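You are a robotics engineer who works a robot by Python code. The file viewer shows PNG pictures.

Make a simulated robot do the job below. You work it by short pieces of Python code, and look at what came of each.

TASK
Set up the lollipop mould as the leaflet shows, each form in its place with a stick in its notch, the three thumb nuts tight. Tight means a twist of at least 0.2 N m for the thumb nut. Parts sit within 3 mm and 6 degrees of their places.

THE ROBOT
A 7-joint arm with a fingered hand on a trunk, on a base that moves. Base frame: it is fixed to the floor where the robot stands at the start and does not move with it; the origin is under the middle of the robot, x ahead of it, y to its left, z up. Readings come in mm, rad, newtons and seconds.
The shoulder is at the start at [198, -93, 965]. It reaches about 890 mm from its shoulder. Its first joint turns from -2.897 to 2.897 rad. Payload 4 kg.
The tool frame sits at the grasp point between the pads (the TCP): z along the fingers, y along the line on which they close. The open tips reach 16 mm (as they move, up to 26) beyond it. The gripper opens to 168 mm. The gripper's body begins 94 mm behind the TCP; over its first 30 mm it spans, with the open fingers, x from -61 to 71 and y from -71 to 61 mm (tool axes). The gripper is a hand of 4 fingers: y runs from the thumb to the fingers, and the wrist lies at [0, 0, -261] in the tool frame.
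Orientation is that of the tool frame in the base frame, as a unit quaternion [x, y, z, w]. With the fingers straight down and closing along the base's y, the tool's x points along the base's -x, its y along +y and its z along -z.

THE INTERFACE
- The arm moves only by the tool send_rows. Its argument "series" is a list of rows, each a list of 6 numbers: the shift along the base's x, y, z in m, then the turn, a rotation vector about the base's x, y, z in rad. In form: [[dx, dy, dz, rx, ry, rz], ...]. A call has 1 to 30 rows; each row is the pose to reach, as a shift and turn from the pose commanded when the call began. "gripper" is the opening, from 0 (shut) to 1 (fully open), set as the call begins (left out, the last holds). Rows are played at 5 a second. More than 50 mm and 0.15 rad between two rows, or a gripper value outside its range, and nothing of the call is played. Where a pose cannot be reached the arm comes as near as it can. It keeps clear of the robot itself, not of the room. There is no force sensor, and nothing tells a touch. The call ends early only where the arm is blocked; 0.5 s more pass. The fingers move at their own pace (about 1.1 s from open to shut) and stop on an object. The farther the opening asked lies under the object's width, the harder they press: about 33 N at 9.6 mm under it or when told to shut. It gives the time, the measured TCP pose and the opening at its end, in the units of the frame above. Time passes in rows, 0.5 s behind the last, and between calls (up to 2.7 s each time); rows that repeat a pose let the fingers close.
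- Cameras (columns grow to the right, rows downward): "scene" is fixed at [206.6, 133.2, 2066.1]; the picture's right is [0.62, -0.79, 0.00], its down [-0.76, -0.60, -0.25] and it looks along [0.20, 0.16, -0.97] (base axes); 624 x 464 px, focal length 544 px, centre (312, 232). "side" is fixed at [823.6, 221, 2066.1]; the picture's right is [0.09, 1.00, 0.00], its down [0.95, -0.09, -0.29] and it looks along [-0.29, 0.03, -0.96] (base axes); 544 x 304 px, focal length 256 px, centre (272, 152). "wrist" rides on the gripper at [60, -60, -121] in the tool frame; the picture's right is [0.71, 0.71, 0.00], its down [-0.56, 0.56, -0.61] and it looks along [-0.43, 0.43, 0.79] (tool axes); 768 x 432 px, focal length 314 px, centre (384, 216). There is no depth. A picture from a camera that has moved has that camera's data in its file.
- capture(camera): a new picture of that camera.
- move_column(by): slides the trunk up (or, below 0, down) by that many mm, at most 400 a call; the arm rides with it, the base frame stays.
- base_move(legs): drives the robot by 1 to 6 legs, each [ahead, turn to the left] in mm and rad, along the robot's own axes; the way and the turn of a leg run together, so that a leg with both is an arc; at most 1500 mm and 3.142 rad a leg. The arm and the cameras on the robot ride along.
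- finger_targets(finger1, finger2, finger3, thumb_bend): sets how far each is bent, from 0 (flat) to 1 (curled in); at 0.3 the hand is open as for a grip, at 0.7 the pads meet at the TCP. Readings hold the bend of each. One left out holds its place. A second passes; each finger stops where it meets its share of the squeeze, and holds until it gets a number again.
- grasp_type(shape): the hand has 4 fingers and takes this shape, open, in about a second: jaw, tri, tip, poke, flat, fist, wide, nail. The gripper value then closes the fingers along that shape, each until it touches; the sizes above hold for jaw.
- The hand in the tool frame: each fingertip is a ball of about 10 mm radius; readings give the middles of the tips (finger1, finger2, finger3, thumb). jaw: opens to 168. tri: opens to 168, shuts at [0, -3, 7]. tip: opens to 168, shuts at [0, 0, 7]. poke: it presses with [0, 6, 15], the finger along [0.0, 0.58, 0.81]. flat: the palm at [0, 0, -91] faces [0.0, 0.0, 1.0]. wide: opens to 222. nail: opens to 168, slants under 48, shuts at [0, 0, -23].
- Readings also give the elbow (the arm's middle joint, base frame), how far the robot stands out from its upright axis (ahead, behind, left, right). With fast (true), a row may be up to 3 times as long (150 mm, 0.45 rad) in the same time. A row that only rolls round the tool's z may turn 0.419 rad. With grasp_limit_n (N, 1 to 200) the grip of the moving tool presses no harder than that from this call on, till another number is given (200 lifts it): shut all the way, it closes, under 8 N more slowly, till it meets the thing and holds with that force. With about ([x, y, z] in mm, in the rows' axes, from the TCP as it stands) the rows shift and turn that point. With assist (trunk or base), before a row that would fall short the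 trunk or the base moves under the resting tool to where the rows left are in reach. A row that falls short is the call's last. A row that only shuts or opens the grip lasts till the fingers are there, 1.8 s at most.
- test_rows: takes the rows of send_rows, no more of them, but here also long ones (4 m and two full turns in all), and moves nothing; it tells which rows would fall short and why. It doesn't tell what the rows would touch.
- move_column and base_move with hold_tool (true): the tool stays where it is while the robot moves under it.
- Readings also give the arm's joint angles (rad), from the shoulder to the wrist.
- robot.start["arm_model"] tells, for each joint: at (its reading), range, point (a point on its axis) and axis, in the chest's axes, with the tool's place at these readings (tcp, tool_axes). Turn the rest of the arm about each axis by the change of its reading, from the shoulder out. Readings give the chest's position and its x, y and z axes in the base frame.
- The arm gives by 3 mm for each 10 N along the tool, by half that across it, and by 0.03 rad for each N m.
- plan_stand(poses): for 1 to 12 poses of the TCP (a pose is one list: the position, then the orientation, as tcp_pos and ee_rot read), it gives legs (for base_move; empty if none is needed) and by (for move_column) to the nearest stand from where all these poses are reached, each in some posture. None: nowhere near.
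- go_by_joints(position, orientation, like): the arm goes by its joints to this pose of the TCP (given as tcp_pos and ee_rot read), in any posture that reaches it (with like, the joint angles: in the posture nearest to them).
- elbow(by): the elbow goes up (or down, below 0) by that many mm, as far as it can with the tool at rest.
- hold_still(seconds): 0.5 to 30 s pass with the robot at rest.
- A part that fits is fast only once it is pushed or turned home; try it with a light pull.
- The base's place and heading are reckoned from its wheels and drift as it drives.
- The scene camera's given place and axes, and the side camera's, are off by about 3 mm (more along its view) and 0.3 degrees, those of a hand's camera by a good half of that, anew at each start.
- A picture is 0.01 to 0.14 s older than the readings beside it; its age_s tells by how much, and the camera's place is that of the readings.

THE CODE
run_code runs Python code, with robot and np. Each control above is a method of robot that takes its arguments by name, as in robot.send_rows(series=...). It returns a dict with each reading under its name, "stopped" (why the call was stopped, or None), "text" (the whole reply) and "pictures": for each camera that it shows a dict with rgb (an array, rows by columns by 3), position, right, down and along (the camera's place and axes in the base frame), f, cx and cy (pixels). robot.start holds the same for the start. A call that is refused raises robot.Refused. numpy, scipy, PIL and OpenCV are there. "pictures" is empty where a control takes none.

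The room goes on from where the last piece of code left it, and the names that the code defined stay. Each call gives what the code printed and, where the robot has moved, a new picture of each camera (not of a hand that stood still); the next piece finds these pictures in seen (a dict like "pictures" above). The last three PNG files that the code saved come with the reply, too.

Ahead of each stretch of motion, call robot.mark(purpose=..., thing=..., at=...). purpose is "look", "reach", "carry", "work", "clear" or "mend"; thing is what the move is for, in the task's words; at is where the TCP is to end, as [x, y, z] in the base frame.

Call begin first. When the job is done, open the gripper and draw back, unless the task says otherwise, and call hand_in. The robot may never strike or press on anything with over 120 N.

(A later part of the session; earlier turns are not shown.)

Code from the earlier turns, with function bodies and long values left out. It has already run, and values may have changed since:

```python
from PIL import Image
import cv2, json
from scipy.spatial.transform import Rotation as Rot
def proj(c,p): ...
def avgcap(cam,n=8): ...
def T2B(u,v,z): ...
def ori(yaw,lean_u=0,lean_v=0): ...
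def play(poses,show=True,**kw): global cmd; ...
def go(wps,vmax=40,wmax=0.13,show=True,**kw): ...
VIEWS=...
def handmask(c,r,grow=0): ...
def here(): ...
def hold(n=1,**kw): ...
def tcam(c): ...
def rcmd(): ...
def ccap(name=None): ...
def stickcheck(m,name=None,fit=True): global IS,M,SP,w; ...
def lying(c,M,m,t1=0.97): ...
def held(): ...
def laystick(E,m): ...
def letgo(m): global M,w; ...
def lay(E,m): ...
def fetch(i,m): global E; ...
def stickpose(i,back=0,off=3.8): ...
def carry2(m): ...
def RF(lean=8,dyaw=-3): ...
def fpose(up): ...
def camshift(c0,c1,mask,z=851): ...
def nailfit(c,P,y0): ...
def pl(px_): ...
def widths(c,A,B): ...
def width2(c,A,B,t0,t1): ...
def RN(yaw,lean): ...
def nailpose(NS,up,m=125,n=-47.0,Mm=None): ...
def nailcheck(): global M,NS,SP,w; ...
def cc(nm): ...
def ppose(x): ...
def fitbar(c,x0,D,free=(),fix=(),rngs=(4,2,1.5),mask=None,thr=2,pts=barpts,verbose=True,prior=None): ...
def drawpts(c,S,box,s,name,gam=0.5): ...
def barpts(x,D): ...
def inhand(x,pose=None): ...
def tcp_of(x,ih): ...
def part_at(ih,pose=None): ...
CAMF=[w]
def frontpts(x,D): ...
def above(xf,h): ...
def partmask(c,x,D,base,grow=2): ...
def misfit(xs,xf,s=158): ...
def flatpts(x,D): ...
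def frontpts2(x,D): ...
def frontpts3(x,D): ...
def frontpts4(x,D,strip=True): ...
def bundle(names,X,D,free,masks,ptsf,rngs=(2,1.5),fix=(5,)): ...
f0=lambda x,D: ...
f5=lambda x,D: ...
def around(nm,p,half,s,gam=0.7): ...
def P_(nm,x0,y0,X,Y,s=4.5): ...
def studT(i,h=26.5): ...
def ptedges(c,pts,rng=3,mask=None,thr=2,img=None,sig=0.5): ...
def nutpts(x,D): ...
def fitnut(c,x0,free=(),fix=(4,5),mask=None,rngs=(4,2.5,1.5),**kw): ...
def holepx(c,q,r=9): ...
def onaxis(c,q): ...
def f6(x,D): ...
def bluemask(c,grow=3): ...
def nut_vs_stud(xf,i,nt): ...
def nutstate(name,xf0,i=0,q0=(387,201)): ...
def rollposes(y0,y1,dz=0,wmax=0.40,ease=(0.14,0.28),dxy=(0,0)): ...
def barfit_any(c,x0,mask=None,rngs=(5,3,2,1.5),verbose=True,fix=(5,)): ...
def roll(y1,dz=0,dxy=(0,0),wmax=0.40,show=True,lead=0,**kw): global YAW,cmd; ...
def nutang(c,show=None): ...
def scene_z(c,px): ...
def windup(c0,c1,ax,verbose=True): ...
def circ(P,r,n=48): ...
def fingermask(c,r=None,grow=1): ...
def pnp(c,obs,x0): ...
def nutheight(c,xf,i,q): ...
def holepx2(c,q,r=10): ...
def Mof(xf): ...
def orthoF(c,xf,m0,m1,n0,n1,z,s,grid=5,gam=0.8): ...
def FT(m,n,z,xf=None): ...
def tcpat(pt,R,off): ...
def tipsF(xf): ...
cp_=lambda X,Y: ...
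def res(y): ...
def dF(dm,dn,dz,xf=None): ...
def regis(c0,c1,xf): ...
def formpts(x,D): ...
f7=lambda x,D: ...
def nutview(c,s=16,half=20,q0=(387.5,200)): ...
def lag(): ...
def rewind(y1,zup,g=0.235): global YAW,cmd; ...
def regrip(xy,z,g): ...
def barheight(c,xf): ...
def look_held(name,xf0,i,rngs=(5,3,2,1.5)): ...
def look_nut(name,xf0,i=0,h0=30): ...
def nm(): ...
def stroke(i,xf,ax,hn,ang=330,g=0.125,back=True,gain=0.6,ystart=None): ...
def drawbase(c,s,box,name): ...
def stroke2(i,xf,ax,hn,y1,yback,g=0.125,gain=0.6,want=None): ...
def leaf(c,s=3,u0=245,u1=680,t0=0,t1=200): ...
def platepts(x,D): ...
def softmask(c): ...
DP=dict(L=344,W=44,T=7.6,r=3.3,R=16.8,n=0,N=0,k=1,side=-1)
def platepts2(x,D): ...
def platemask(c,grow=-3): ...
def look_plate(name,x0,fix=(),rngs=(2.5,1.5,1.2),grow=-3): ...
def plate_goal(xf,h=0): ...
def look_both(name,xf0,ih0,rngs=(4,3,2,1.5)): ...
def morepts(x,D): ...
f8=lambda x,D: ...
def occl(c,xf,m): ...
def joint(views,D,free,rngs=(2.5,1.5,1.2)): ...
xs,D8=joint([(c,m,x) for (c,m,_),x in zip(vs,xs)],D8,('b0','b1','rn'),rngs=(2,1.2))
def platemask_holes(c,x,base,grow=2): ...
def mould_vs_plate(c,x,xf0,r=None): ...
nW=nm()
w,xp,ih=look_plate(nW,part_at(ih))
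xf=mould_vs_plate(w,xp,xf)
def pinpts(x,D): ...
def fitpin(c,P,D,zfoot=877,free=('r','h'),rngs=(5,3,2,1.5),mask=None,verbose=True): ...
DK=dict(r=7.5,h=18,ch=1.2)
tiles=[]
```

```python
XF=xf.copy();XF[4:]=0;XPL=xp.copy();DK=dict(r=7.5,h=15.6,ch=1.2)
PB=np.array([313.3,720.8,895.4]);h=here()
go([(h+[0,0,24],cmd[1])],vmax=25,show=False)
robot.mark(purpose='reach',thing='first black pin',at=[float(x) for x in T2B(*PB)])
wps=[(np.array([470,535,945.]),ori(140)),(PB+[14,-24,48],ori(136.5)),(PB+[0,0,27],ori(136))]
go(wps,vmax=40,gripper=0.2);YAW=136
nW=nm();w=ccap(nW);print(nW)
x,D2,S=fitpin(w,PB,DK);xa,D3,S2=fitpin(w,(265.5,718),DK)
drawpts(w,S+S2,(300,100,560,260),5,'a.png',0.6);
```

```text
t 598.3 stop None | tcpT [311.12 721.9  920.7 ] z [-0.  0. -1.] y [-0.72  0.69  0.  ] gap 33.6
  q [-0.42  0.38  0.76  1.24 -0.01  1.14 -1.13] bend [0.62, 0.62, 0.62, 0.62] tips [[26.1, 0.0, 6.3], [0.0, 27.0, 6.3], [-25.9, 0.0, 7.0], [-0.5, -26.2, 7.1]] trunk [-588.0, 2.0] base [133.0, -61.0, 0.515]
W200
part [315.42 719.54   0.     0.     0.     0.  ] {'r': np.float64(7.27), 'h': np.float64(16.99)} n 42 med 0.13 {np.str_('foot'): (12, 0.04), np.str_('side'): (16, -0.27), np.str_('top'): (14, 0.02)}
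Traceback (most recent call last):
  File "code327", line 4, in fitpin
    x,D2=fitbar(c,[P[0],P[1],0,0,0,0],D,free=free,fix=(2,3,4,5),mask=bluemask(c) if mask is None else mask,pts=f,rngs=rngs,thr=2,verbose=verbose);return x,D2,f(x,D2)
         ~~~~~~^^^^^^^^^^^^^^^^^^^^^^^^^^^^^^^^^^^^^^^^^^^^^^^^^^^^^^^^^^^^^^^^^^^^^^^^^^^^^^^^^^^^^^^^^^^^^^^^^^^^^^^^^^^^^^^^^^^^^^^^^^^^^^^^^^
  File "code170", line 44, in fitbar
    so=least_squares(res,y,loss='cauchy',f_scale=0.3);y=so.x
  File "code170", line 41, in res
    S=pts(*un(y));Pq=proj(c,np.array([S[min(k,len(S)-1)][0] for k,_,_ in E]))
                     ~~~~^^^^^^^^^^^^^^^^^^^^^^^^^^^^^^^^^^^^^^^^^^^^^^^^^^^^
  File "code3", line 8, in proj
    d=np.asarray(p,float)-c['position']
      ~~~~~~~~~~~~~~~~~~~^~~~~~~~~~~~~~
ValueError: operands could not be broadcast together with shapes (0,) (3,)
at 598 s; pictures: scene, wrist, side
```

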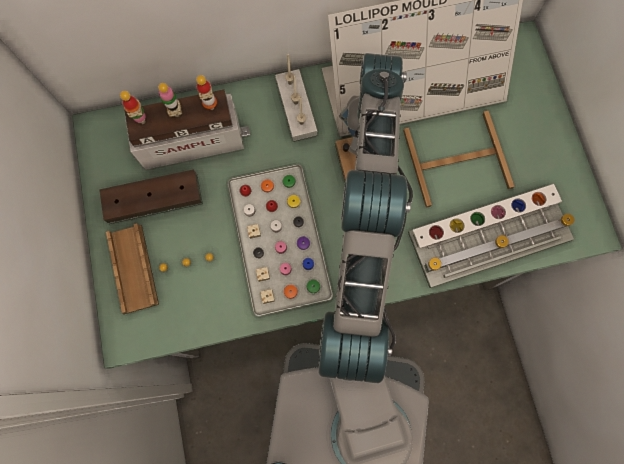

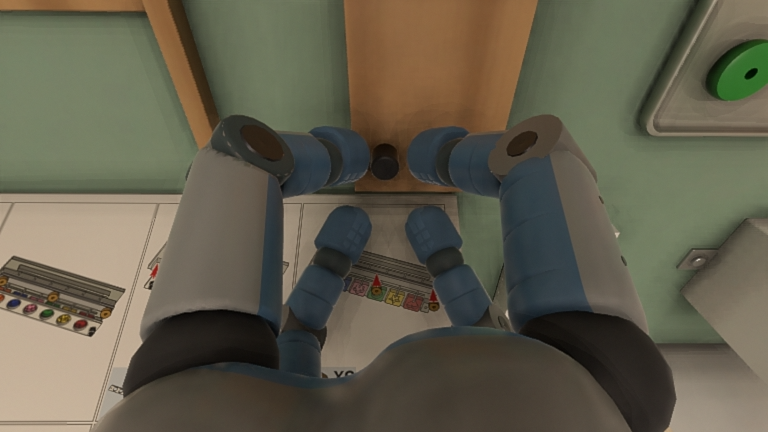

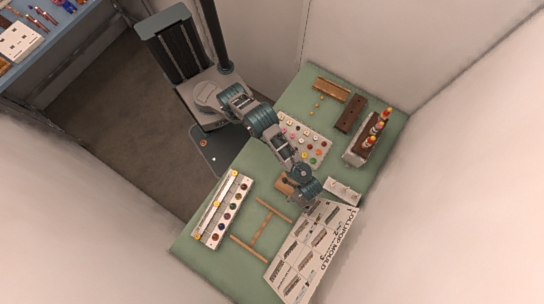

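```python
for zf in(875,877,879):
    x,D2,S=fitpin(w,(315.4,719.5),dict(DK,h=16),zfoot=zf,rngs=(2,1.5))
x,D2,S=fitpin(w,(315.4,719.5),dict(DK,h=16),zfoot=877,rngs=(2,1.5))
drawpts(w,S,(350,125,425,200),12,'a.png',0.5);print(here())
```

```text
part [315.4  720.59   0.     0.     0.     0.  ] {'r': np.float64(7.38), 'h': np.float64(17.08)} n 42 med 0.1 {np.str_('foot'): (12, 0.05), np.str_('side'): (16, -0.27), np.str_('top'): (14, 0.01)}
part [315.42 719.54   0.     0.     0.     0.  ] {'r': np.float64(7.28), 'h': np.float64(16.97)} n 42 med 0.13 {np.str_('foot'): (12, 0.04), np.str_('side'): (16, -0.27), np.str_('top'): (14, 0.01)}
part [315.45 718.58   0.     0.     0.     0.  ] {'r': np.float64(7.24), 'h': np.float64(16.61)} n 40 med 0.12 {np.str_('foot'): (12, 0.03), np.str_('side'): (14, -0.38), np.str_('top'): (14, 0.02)}
part [315.42 719.54   0.     0.     0.     0.  ] {'r': np.float64(7.28), 'h': np.float64(16.97)} n 42 med 0.13 {np.str_('foot'): (12, 0.04), np.str_('side'): (16, -0.27), np.str_('top'): (14, 0.01)}
[313.3 720.8 922.4]
at 598 s; pictures: a.png
```

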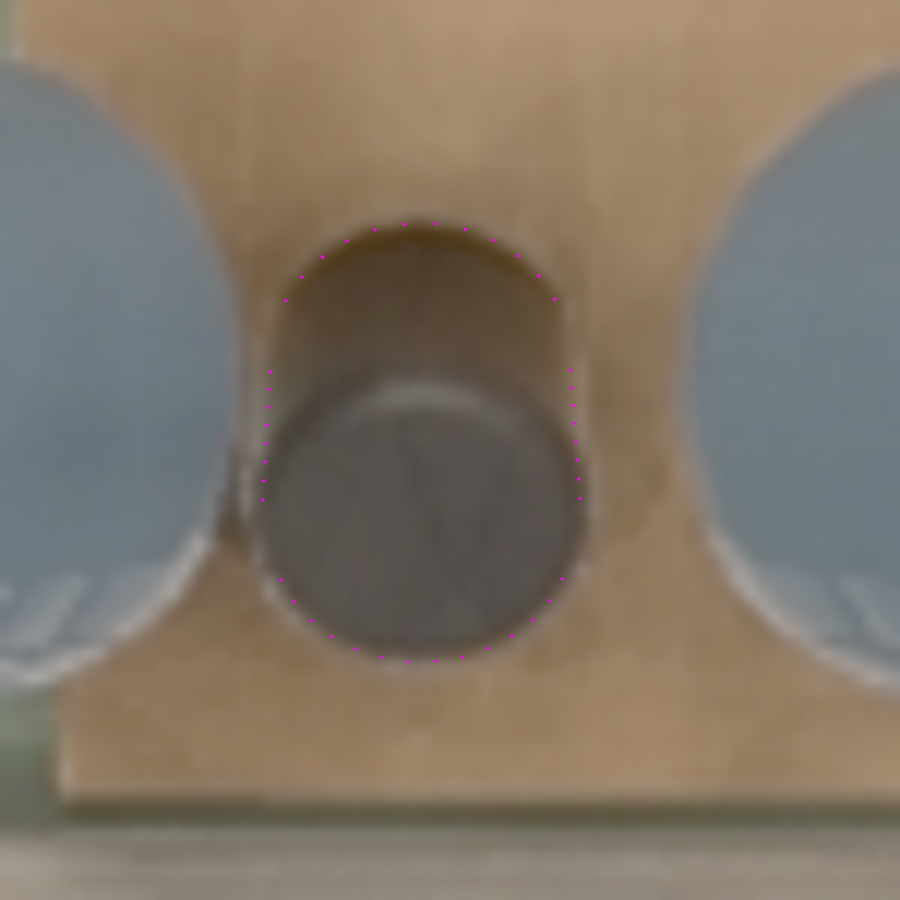

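```python
go([(np.array([314.2,719.6,896.6]),ori(136))],vmax=18)
nW=nm();w=ccap(nW);print(nW)
for zf in(875,877,879):
    x,D2,S=fitpin(w,(314.6,719.5),dict(DK,h=16),zfoot=zf,rngs=(4,2,1.5))
x,D2,S=fitpin(w,(314.6,719.5),dict(DK,h=16),zfoot=877,rngs=(4,2,1.5),verbose=False)
drawpts(w,S,(340,145,440,240),9,'a.png',0.5);print(here())
```

```text
t 599.5 stop None | tcpT [312.28 719.1  894.  ] z [-0.  0. -1.] y [-0.72  0.69  0.  ] gap 33.6
  q [-0.42  0.39  0.8   1.27 -0.01  1.07 -1.13] bend [0.62, 0.62, 0.62, 0.62] tips [[26.1, 0.0, 6.3], [0.0, 27.0, 6.3], [-25.9, 0.0, 7.0], [-0.5, -26.2, 7.1]] trunk [-588.0, 2.0] base [133.1, -61.0, 0.515]
W201
part [314.67 720.72   0.     0.     0.     0.  ] {'r': np.float64(7.26), 'h': np.float64(16.97)} n 42 med 0.17 {np.str_('foot'): (12, 0.01), np.str_('side'): (16, -0.02), np.str_('top'): (14, 0.03)}
part [314.72 719.49   0.     0.     0.     0.  ] {'r': np.float64(7.16), 'h': np.float64(16.74)} n 42 med 0.17 {np.str_('foot'): (12, 0.01), np.str_('side'): (16, -0.02), np.str_('top'): (14, 0.03)}
part [314.77 718.27   0.     0.     0.     0.  ] {'r': np.float64(7.06), 'h': np.float64(16.52)} n 42 med 0.17 {np.str_('foot'): (12, 0.01), np.str_('side'): (16, -0.02), np.str_('top'): (14, 0.04)}
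[314.2 719.6 896.6]
at 599 s; pictures: scene, wrist, side, a.png
```

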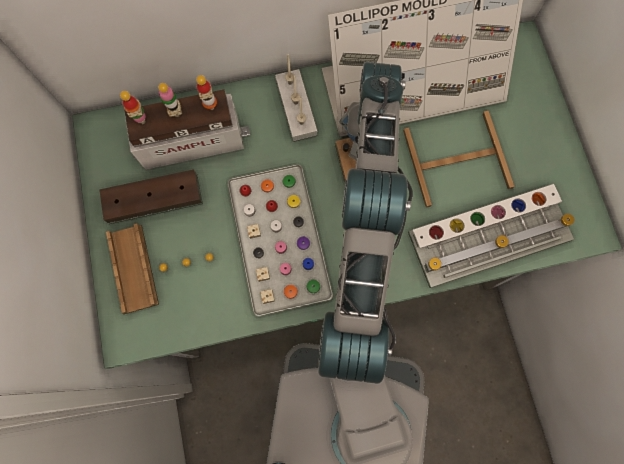

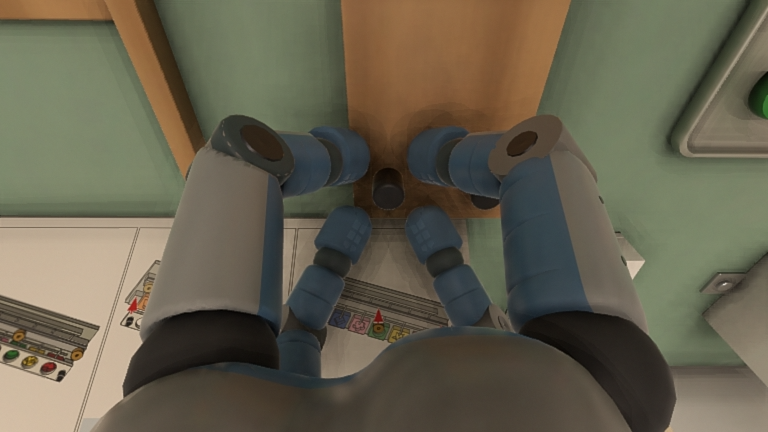

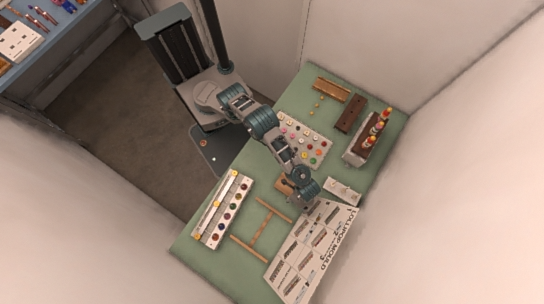

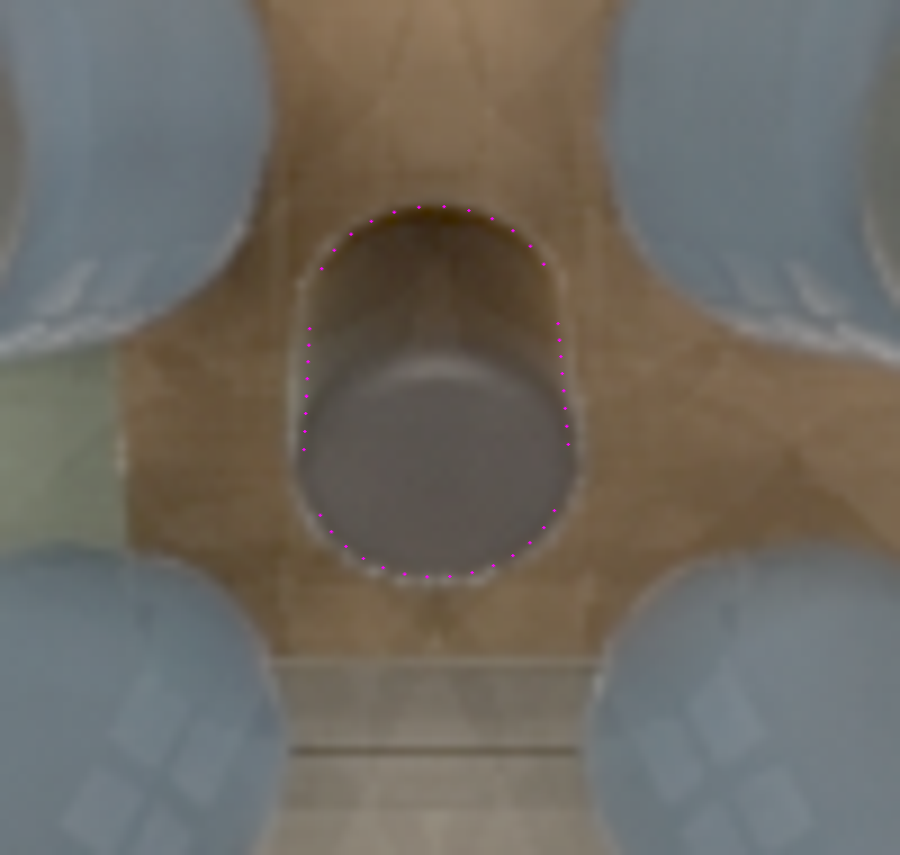

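```python
p=(cmd[0]+[0,0,1.1],cmd[1]);play([p,p,p],gripper=0.066,grasp_limit_n=16)
nW=nm();w=ccap(nW);print(nW)
drawpts(w,[],(330,130,450,250),8,'a.png',0.5);
```

```text
t 600.5 stop None | tcpT [312.46 719.5  896.2 ] z [-0.  0. -1.] y [-0.72  0.69  0.  ] gap 13.0
  q [-0.42  0.39  0.8   1.27 -0.01  1.07 -1.13] bend [0.67, 0.67, 0.66, 0.67] tips [[15.7, 0.4, 6.9], [0.4, 17.2, 6.6], [-17.7, 0.6, 6.1], [0.9, -14.7, 7.0]] trunk [-588.0, 2.0] base [133.0, -61.0, 0.515]
W202
at 600 s; pictures: scene, wrist, side, a.png
```

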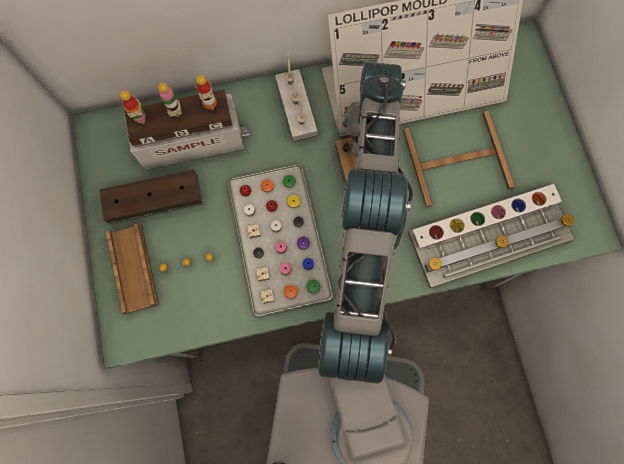

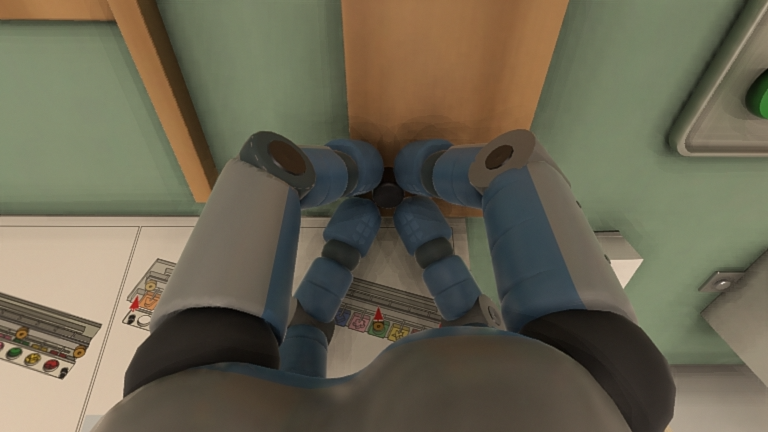

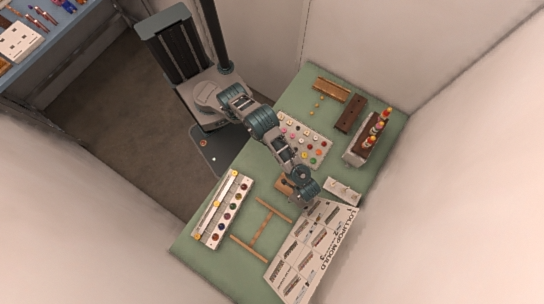

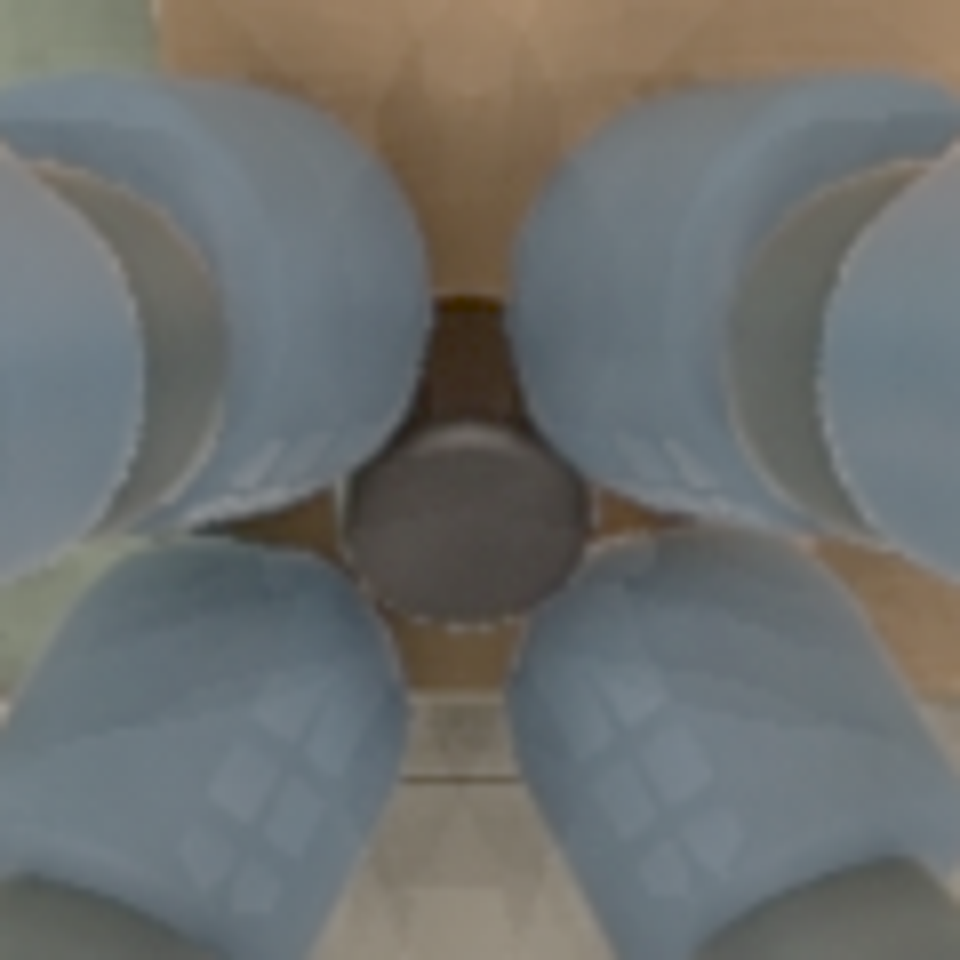

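```python
HL=FT(-160,0,888,XF);print(HL)
robot.mark(purpose='carry',thing='first black pin',at=[float(x) for x in T2B(*(HL+[0,0,19]))])
go([(here()+[0,0,34],cmd[1])],vmax=12)
nW=nm();w=ccap(nW);print(nW)
drawpts(w,[],(330,120,450,240),8,'a.png',0.5);
```

```text
[380.31 471.58 889.42]
t 602.0 stop None | tcpT [313.45 719.55 929.6 ] z [-0.  0. -1.] y [-0.72  0.69  0.  ] gap 13.2
  q [-0.45  0.43  0.76  1.22 -0.01  1.17 -1.14] bend [0.68, 0.68, 0.68, 0.67] tips [[15.1, 0.2, 6.3], [0.0, 14.5, 6.5], [-15.7, 0.7, 5.9], [-0.2, -14.6, 5.8]] trunk [-588.0, 2.0] base [133.0, -61.0, 0.515]
W203
at 602 s; pictures: scene, wrist, side, a.png
```

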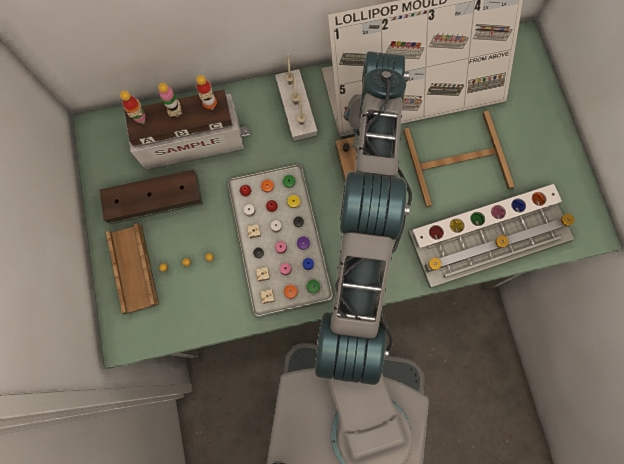

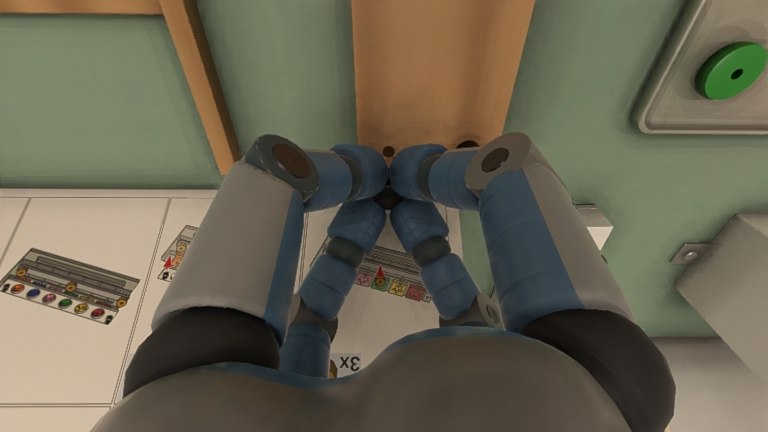

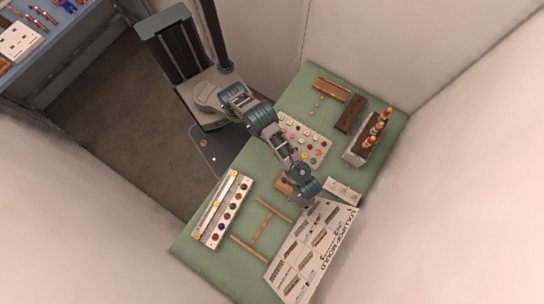

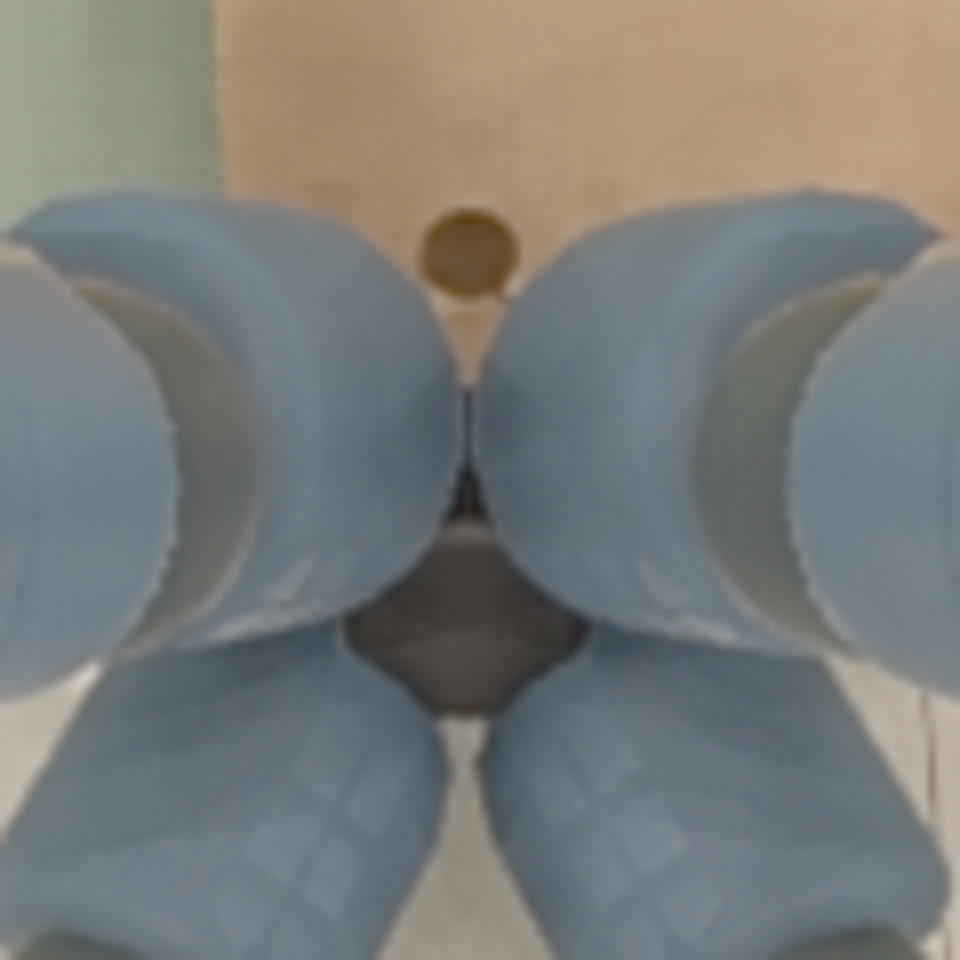

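```python
c=avgcap('wrist',8)
im=c['rgb'][140:215,368:408].astype(float);im=np.clip((im/255)**0.6*300-20,0,255).astype(np.uint8)
A=cv2.resize(im,None,fx=12,fy=12,interpolation=cv2.INTER_NEAREST)
B=cv2.resize(cc('W201')['rgb'][285:345,110:160][::-1,::-1],(750,900),interpolation=cv2.INTER_CUBIC)
Image.fromarray(np.hstack([A,B])).save('a.png')
t=tcam(w)
for z in(2,10,19,25,30,35,40): print(z,proj(t,np.array([-.5,-.5,z])).round(1),proj(t,np.array([-.5+2.1,-.5-2.1,z])).round(1),proj(t,np.array([-.5+5.6,-.5-5.6,z])).round(1))
print(c['rgb'][150:172,388].tolist())
```

```text
2 [388.2 199.5] [388.2 194.3] [388.3 185.5]
10 [388.  190.3] [388.  185.2] [388.1 176.6]
19 [387.8 180.8] [387.9 175.9] [387.9 167.4]
25 [387.7 174.9] [387.8 170.1] [387.8 161.7]
30 [387.7 170.2] [387.7 165.5] [387.7 157.2]
35 [387.6 165.8] [387.6 161.1] [387.7 153. ]
40 [387.5 161.5] [387.5 156.9] [387.6 148.9]
[[40, 23, 9], [42, 24, 10], [42, 25, 10], [42, 26, 11], [43, 27, 12], [41, 24, 9], [43, 24, 8], [66, 44, 25], [91, 66, 43], [82, 56, 32], [83, 57, 33], [87, 62, 38], [86, 61, 38], [86, 61, 40], [84, 63, 44], [80, 61, 47], [77, 62, 51], [72, 61, 55], [39, 34, 33], [18, 18, 21], [16, 20, 24], [15, 19, 24]]
at 602 s; pictures: a.png
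```

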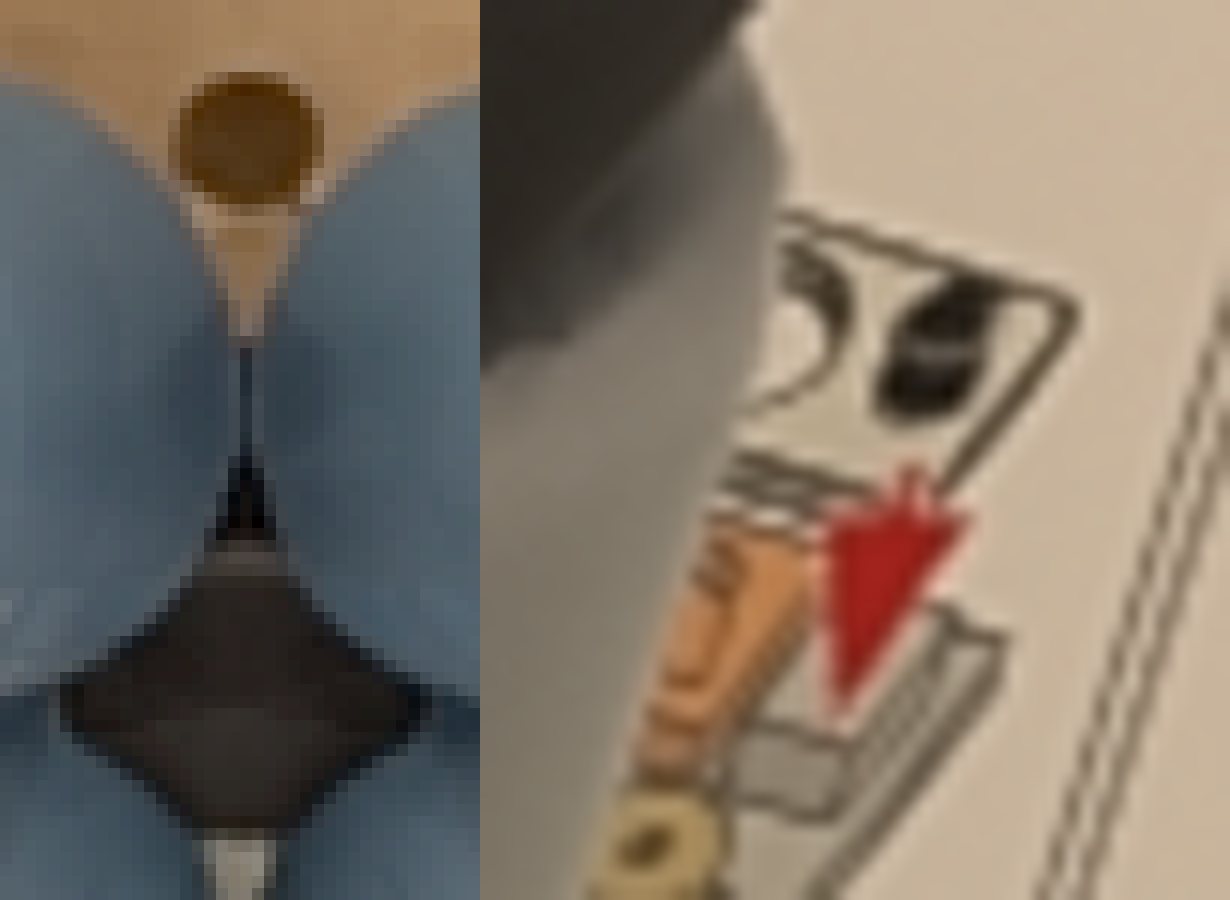

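```python
Rp=ori(141.2);tg=tcpat(HL,Rp,np.array([-.5,-.5,0]))+[0,0,44]
h=here()
go([(h+[12,-50,22],ori(137)),(tg+[-6,30,16],ori(140.6)),(tg,Rp)],vmax=38);YAW=141.2
nW=nm();w=ccap(nW);print(nW)
drawpts(w,circ(T2B(*HL),3.3),(330,110,450,230),8,'a.png',0.5);
```

```text
t 604.3 stop None | tcpT [376.64 469.83 930.8 ] z [-0. -0. -1.] y [-0.78  0.63  0.  ] gap 13.2
  q [-0.39  0.84  0.12  2.2  -0.01  0.83 -1.71] bend [0.68, 0.68, 0.68, 0.67] tips [[13.9, -0.2, 5.7], [0.0, 14.5, 6.5], [-15.7, 0.7, 5.9], [-0.2, -14.6, 5.8]] trunk [-588.0, 2.0] base [133.0, -61.0, 0.515]
W204
at 604 s; pictures: scene, wrist, side, a.png
```

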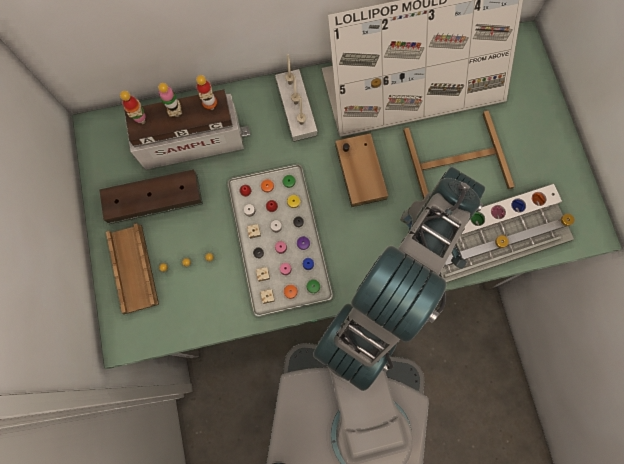

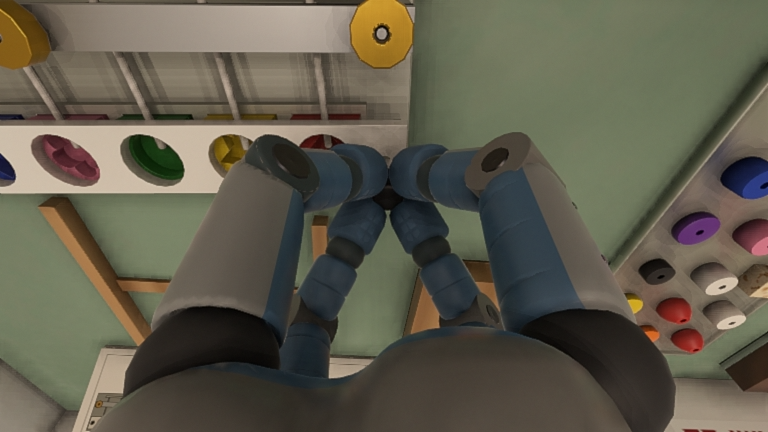

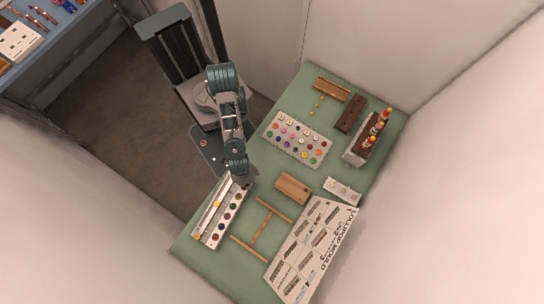

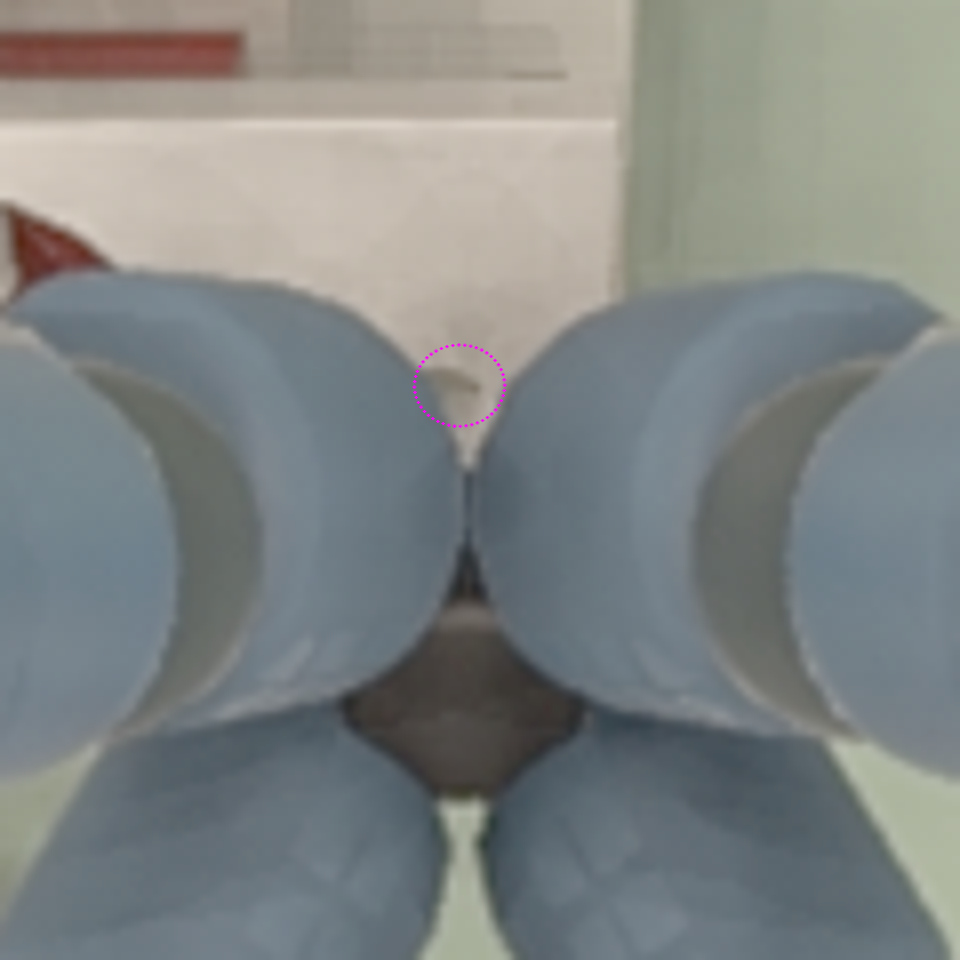

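```python
def look_pin(name,xp0,xf0,s,c=None):
    c=c or ccap(name);CAMF[0]=c;m=platemask(c,-3)
    best=None
    x,D=fitbar(c,xp0,DP,fix=(2,4,5),mask=m,pts=platepts2,rngs=(7,4),thr=3,verbose=False)
    x,D=fitbar(c,x,DP,mask=m,pts=platepts2,rngs=(3,2,1.3),thr=1.5)
    o,R=ppose(x);of,Rf=ppose(xp0);xf1=part_at((Rf.T@(ppose(xf0)[0]-of),Rf.T@ppose(xf0)[1]),(o,R))
    xf=mould_vs_plate(c,x,xf1)
    tip=cmd[0]+cmd[1]@PINT;d=R.T@(tip-o)-[160*s,0,0];print('pin foot off hole, over plate',d.round(2));return c,x,xf,d
PINT=np.array([-.5,-.5,18.])
XF0=np.array([546.72,422.75,878.92,6.34,0.24,0.63]);XP0=np.array([539.44,489.39,890.12,6.26,0.29,0.05])
w,xp,xf,d=look_pin(None,XP0,XF0,-1,c=w)
drawpts(w,platepts(xp,DP)+f8(xf,D8),(0,0,480,240),3.4,'a.png',0.7);
```

```text
part [540.34 489.8  892.23   6.09   0.33  -0.47] {} n 287 med 0.11 {np.str_('big'): (101, -0.05), np.str_('bot'): (68, -0.07), np.str_('end'): (3, 0.17), np.str_('far'): (44, -0.01), np.str_('near'): (70, 0.04), np.str_('pin-1'): (1, 0.04)}
part [546.99 423.04 881.38   6.13   0.22   0.11] {} n 103 med 0.13 {np.str_('barfar'): (29, -0.0), np.str_('barnear'): (29, -0.05), np.str_('baseside'): (16, 0.03), np.str_('rim'): (22, -0.02), np.str_('studtop'): (1, -0.13), np.str_('top'): (6, -0.77)}
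-160 [0.58 0.25 0.13]
0 [0.58 0.13 0.42]
160 [0.58 0.02 0.71]
pin foot off hole, over plate [-0.92 -1.34 24.1 ]
at 604 s; pictures: a.png
```

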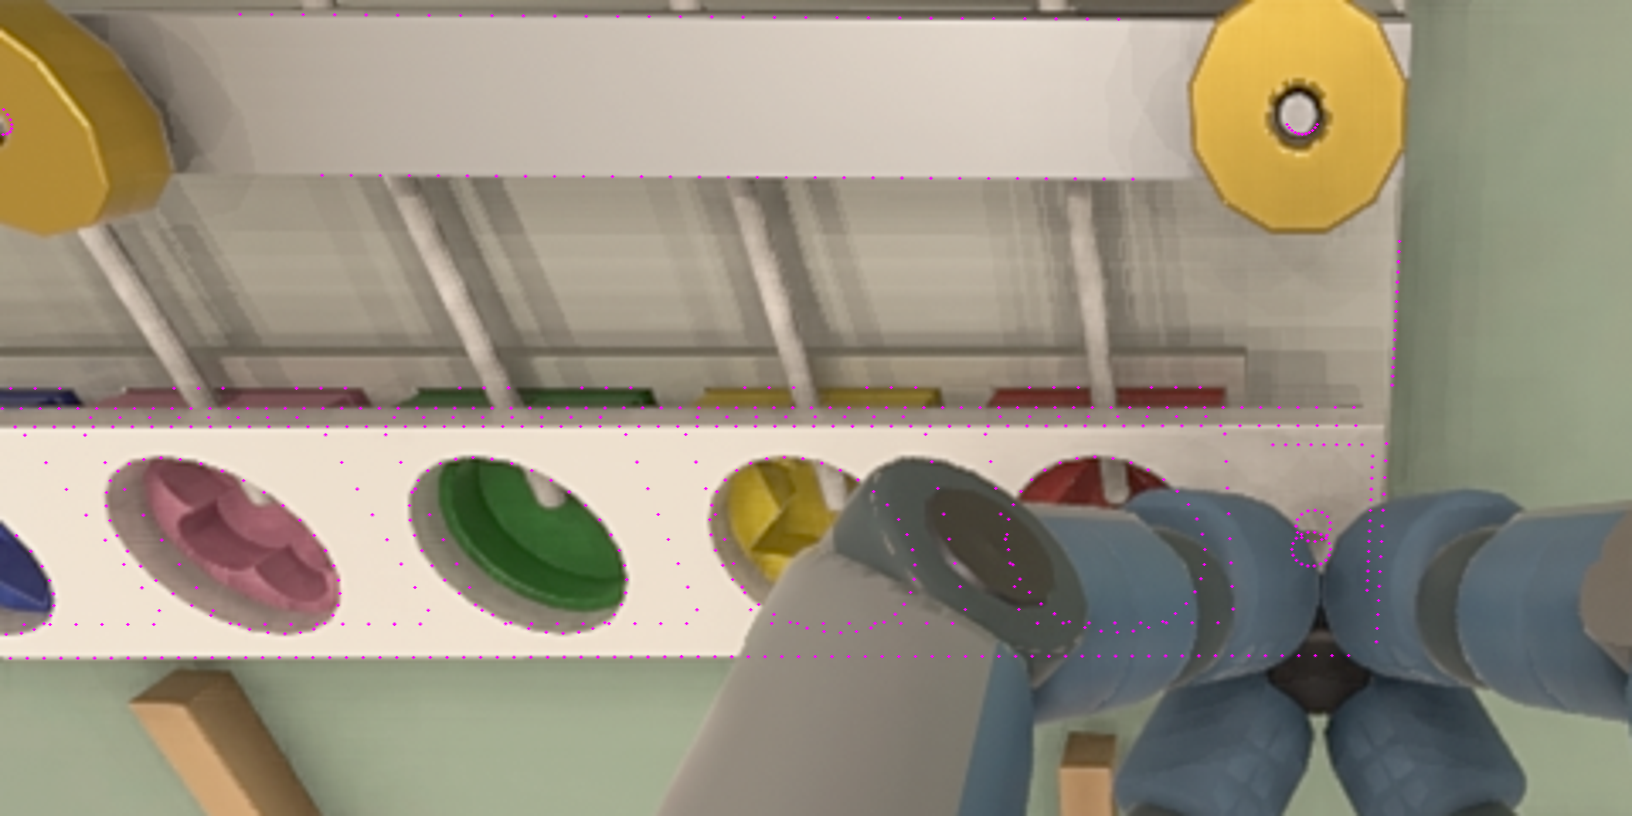

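```python
go([(here()+dF(0.7,1.2,-7.5),cmd[1])],vmax=12)
nW=nm();w,xp,xf,d=look_pin(nW,xp,xf,-1);print(nW)
o,R=ppose(xp);drawpts(w,circ(o+R@[-160,0,0],3.3),(330,110,450,230),8,'a.png',0.5);
```

```text
t 605.2 stop None | tcpT [378.73 470.91 924.2 ] z [-0. -0. -1.] y [-0.78  0.63  0.  ] gap 13.7
  q [-0.39  0.84  0.14  2.2  -0.    0.8  -1.7 ] bend [0.68, 0.68, 0.68, 0.67] tips [[13.7, 0.0, 6.0], [0.0, 14.5, 6.5], [-15.0, 0.1, 5.2], [-0.2, -14.6, 5.8]] trunk [-588.0, 2.0] base [133.0, -61.0, 0.515]
part [540.18 488.97 890.74   6.05   0.38   0.14] {} n 280 med 0.12 {np.str_('big'): (98, -0.06), np.str_('bot'): (68, -0.21), np.str_('end'): (3, 0.25), np.str_('far'): (42, -0.05), np.str_('near'): (68, 0.11), np.str_('pin-1'): (1, 0.48)}
part [546.35 423.77 872.91   6.32  -0.42   2.01] {} n 79 med 0.13 {np.str_('barfar'): (29, 0.04), np.str_('baseside'): (16, 0.05), np.str_('formside'): (3, 0.05), np.str_('rim'): (20, 0.03), np.str_('top'): (11, -0.06)}
-160 [ 1.04 -0.41  3.01]
0 [ 1.02 -1.08  5.24]
160 [ 1.   -1.75  7.48]
pin foot off hole, over plate [-0.    0.8  18.23]
W205
at 605 s; pictures: scene, wrist, side, a.png
```

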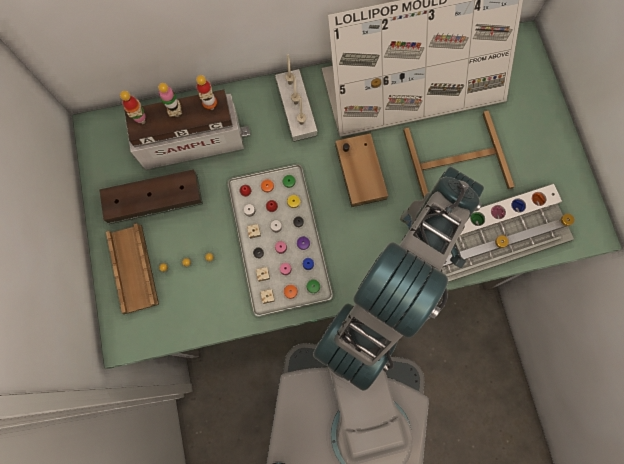

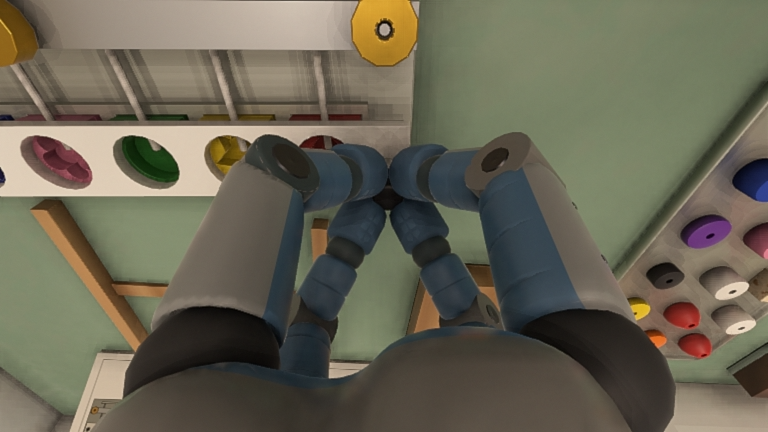

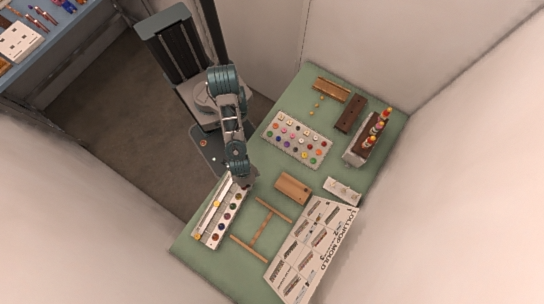

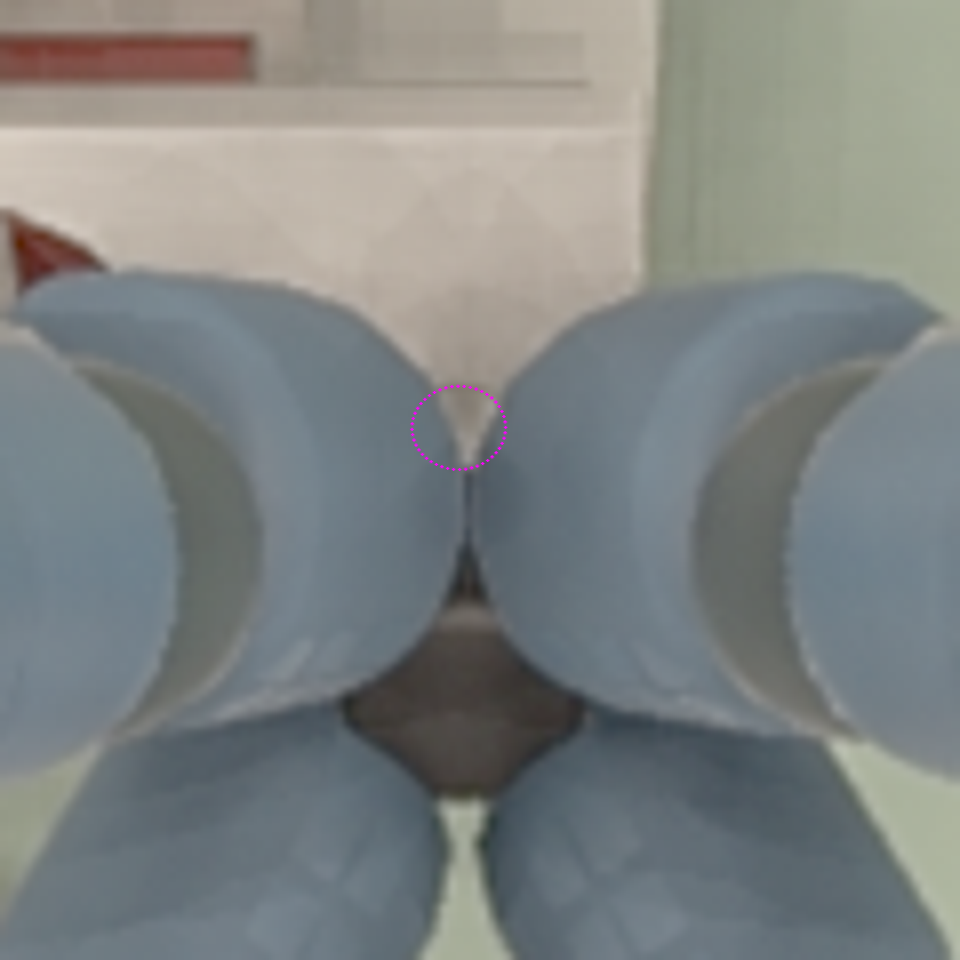

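```python
def morepts2(x,D):
    o,R=ppose(x);S=morepts(x,D)
    for h in(-158,158):
        for t in np.radians(np.arange(0,360,15)):
            S.append((o+R@[h+D['rs']*np.cos(t),D['rs']*np.sin(t),26.5],R@[-np.sin(t),np.cos(t),0],R@[-np.cos(t),-np.sin(t),0],-1,'studtop'))
    return S
f8=lambda x,D:[s for s in f7(x,D) if s[4]!='top']+morepts2(x,D)
def mould_vs_plate(c,x,xf0,r=None):
    CAMF[0]=c;m=occl(c,xf0,platemask_holes(c,x,handmask(c,r or rcmd(),-2)|bluemask(c)));o,R=ppose(x)
    def prior(xf):
        of,Rf=ppose(xf);return np.array([(Rf.T@(o+R@[a,b,-7.6]-of))[2]-2.7-0.2 for a,b in((-160,0),(160,0),(0,100))])*1.0
    xf,_=fitbar(c,xf0,D8,mask=m,pts=f8,thr=1,rngs=(4,3,2,1.3),prior=prior)
    of,Rf=ppose(xf)
    for hh in(-160,0,160): print(hh,(Rf.T@(o+R@[hh,0,-7.6]-of)-[hh,66.9,2.7]).round(2))
    return xf
REL=(ppose(XP0)[1].T@(ppose(XF0)[0]-ppose(XP0)[0]),ppose(XP0)[1].T@ppose(XF0)[1])
def rof(n): return dict(VIEWS[n]['r'],tcp_pos=VIEWS[n]['cmd'][0],ee_rot=Rot.from_matrix(VIEWS[n]['cmd'][1]).as_quat())
x4=np.array([540.34,489.8,892.23,6.09,0.33,-0.47])
mould_vs_plate(cc('W204'),x4,part_at(REL,ppose(x4)),rof('W204'))
xf=mould_vs_plate(w,xp,part_at(REL,ppose(xp)))
ims=[cv2.resize(np.clip((cc(n)['rgb'][145:180,373:403]/255.)**0.6*400-110,0,255).astype(np.uint8),None,fx=18,fy=18,interpolation=cv2.INTER_CUBIC) for n in('W203','W204','W205')]
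Image.fromarray(np.hstack(ims)).save('a.png')
```

```text
part [547.27 423.11 881.22   6.22  -0.19  -0.05] {} n 123 med 0.11 {np.str_('barfar'): (29, -0.08), np.str_('barnear'): (29, -0.05), np.str_('baseside'): (16, 0.08), np.str_('rim'): (22, -0.05), np.str_('studtop'): (27, 0.08)}
-160 [ 0.38  0.45 -0.67]
0 [0.37 0.08 0.77]
160 [ 0.36 -0.29  2.21]
part [547.02 421.66 881.9    6.2   -0.08  -0.34] {} n 91 med 0.07 {np.str_('barfar'): (29, 0.0), np.str_('baseside'): (16, 0.05), np.str_('rim'): (22, -0.05), np.str_('studtop'): (24, 0.02)}
-160 [ 0.53  1.21 -2.35]
0 [ 0.53  0.77 -1.06]
160 [0.52 0.34 0.22]
at 605 s; pictures: a.png
```

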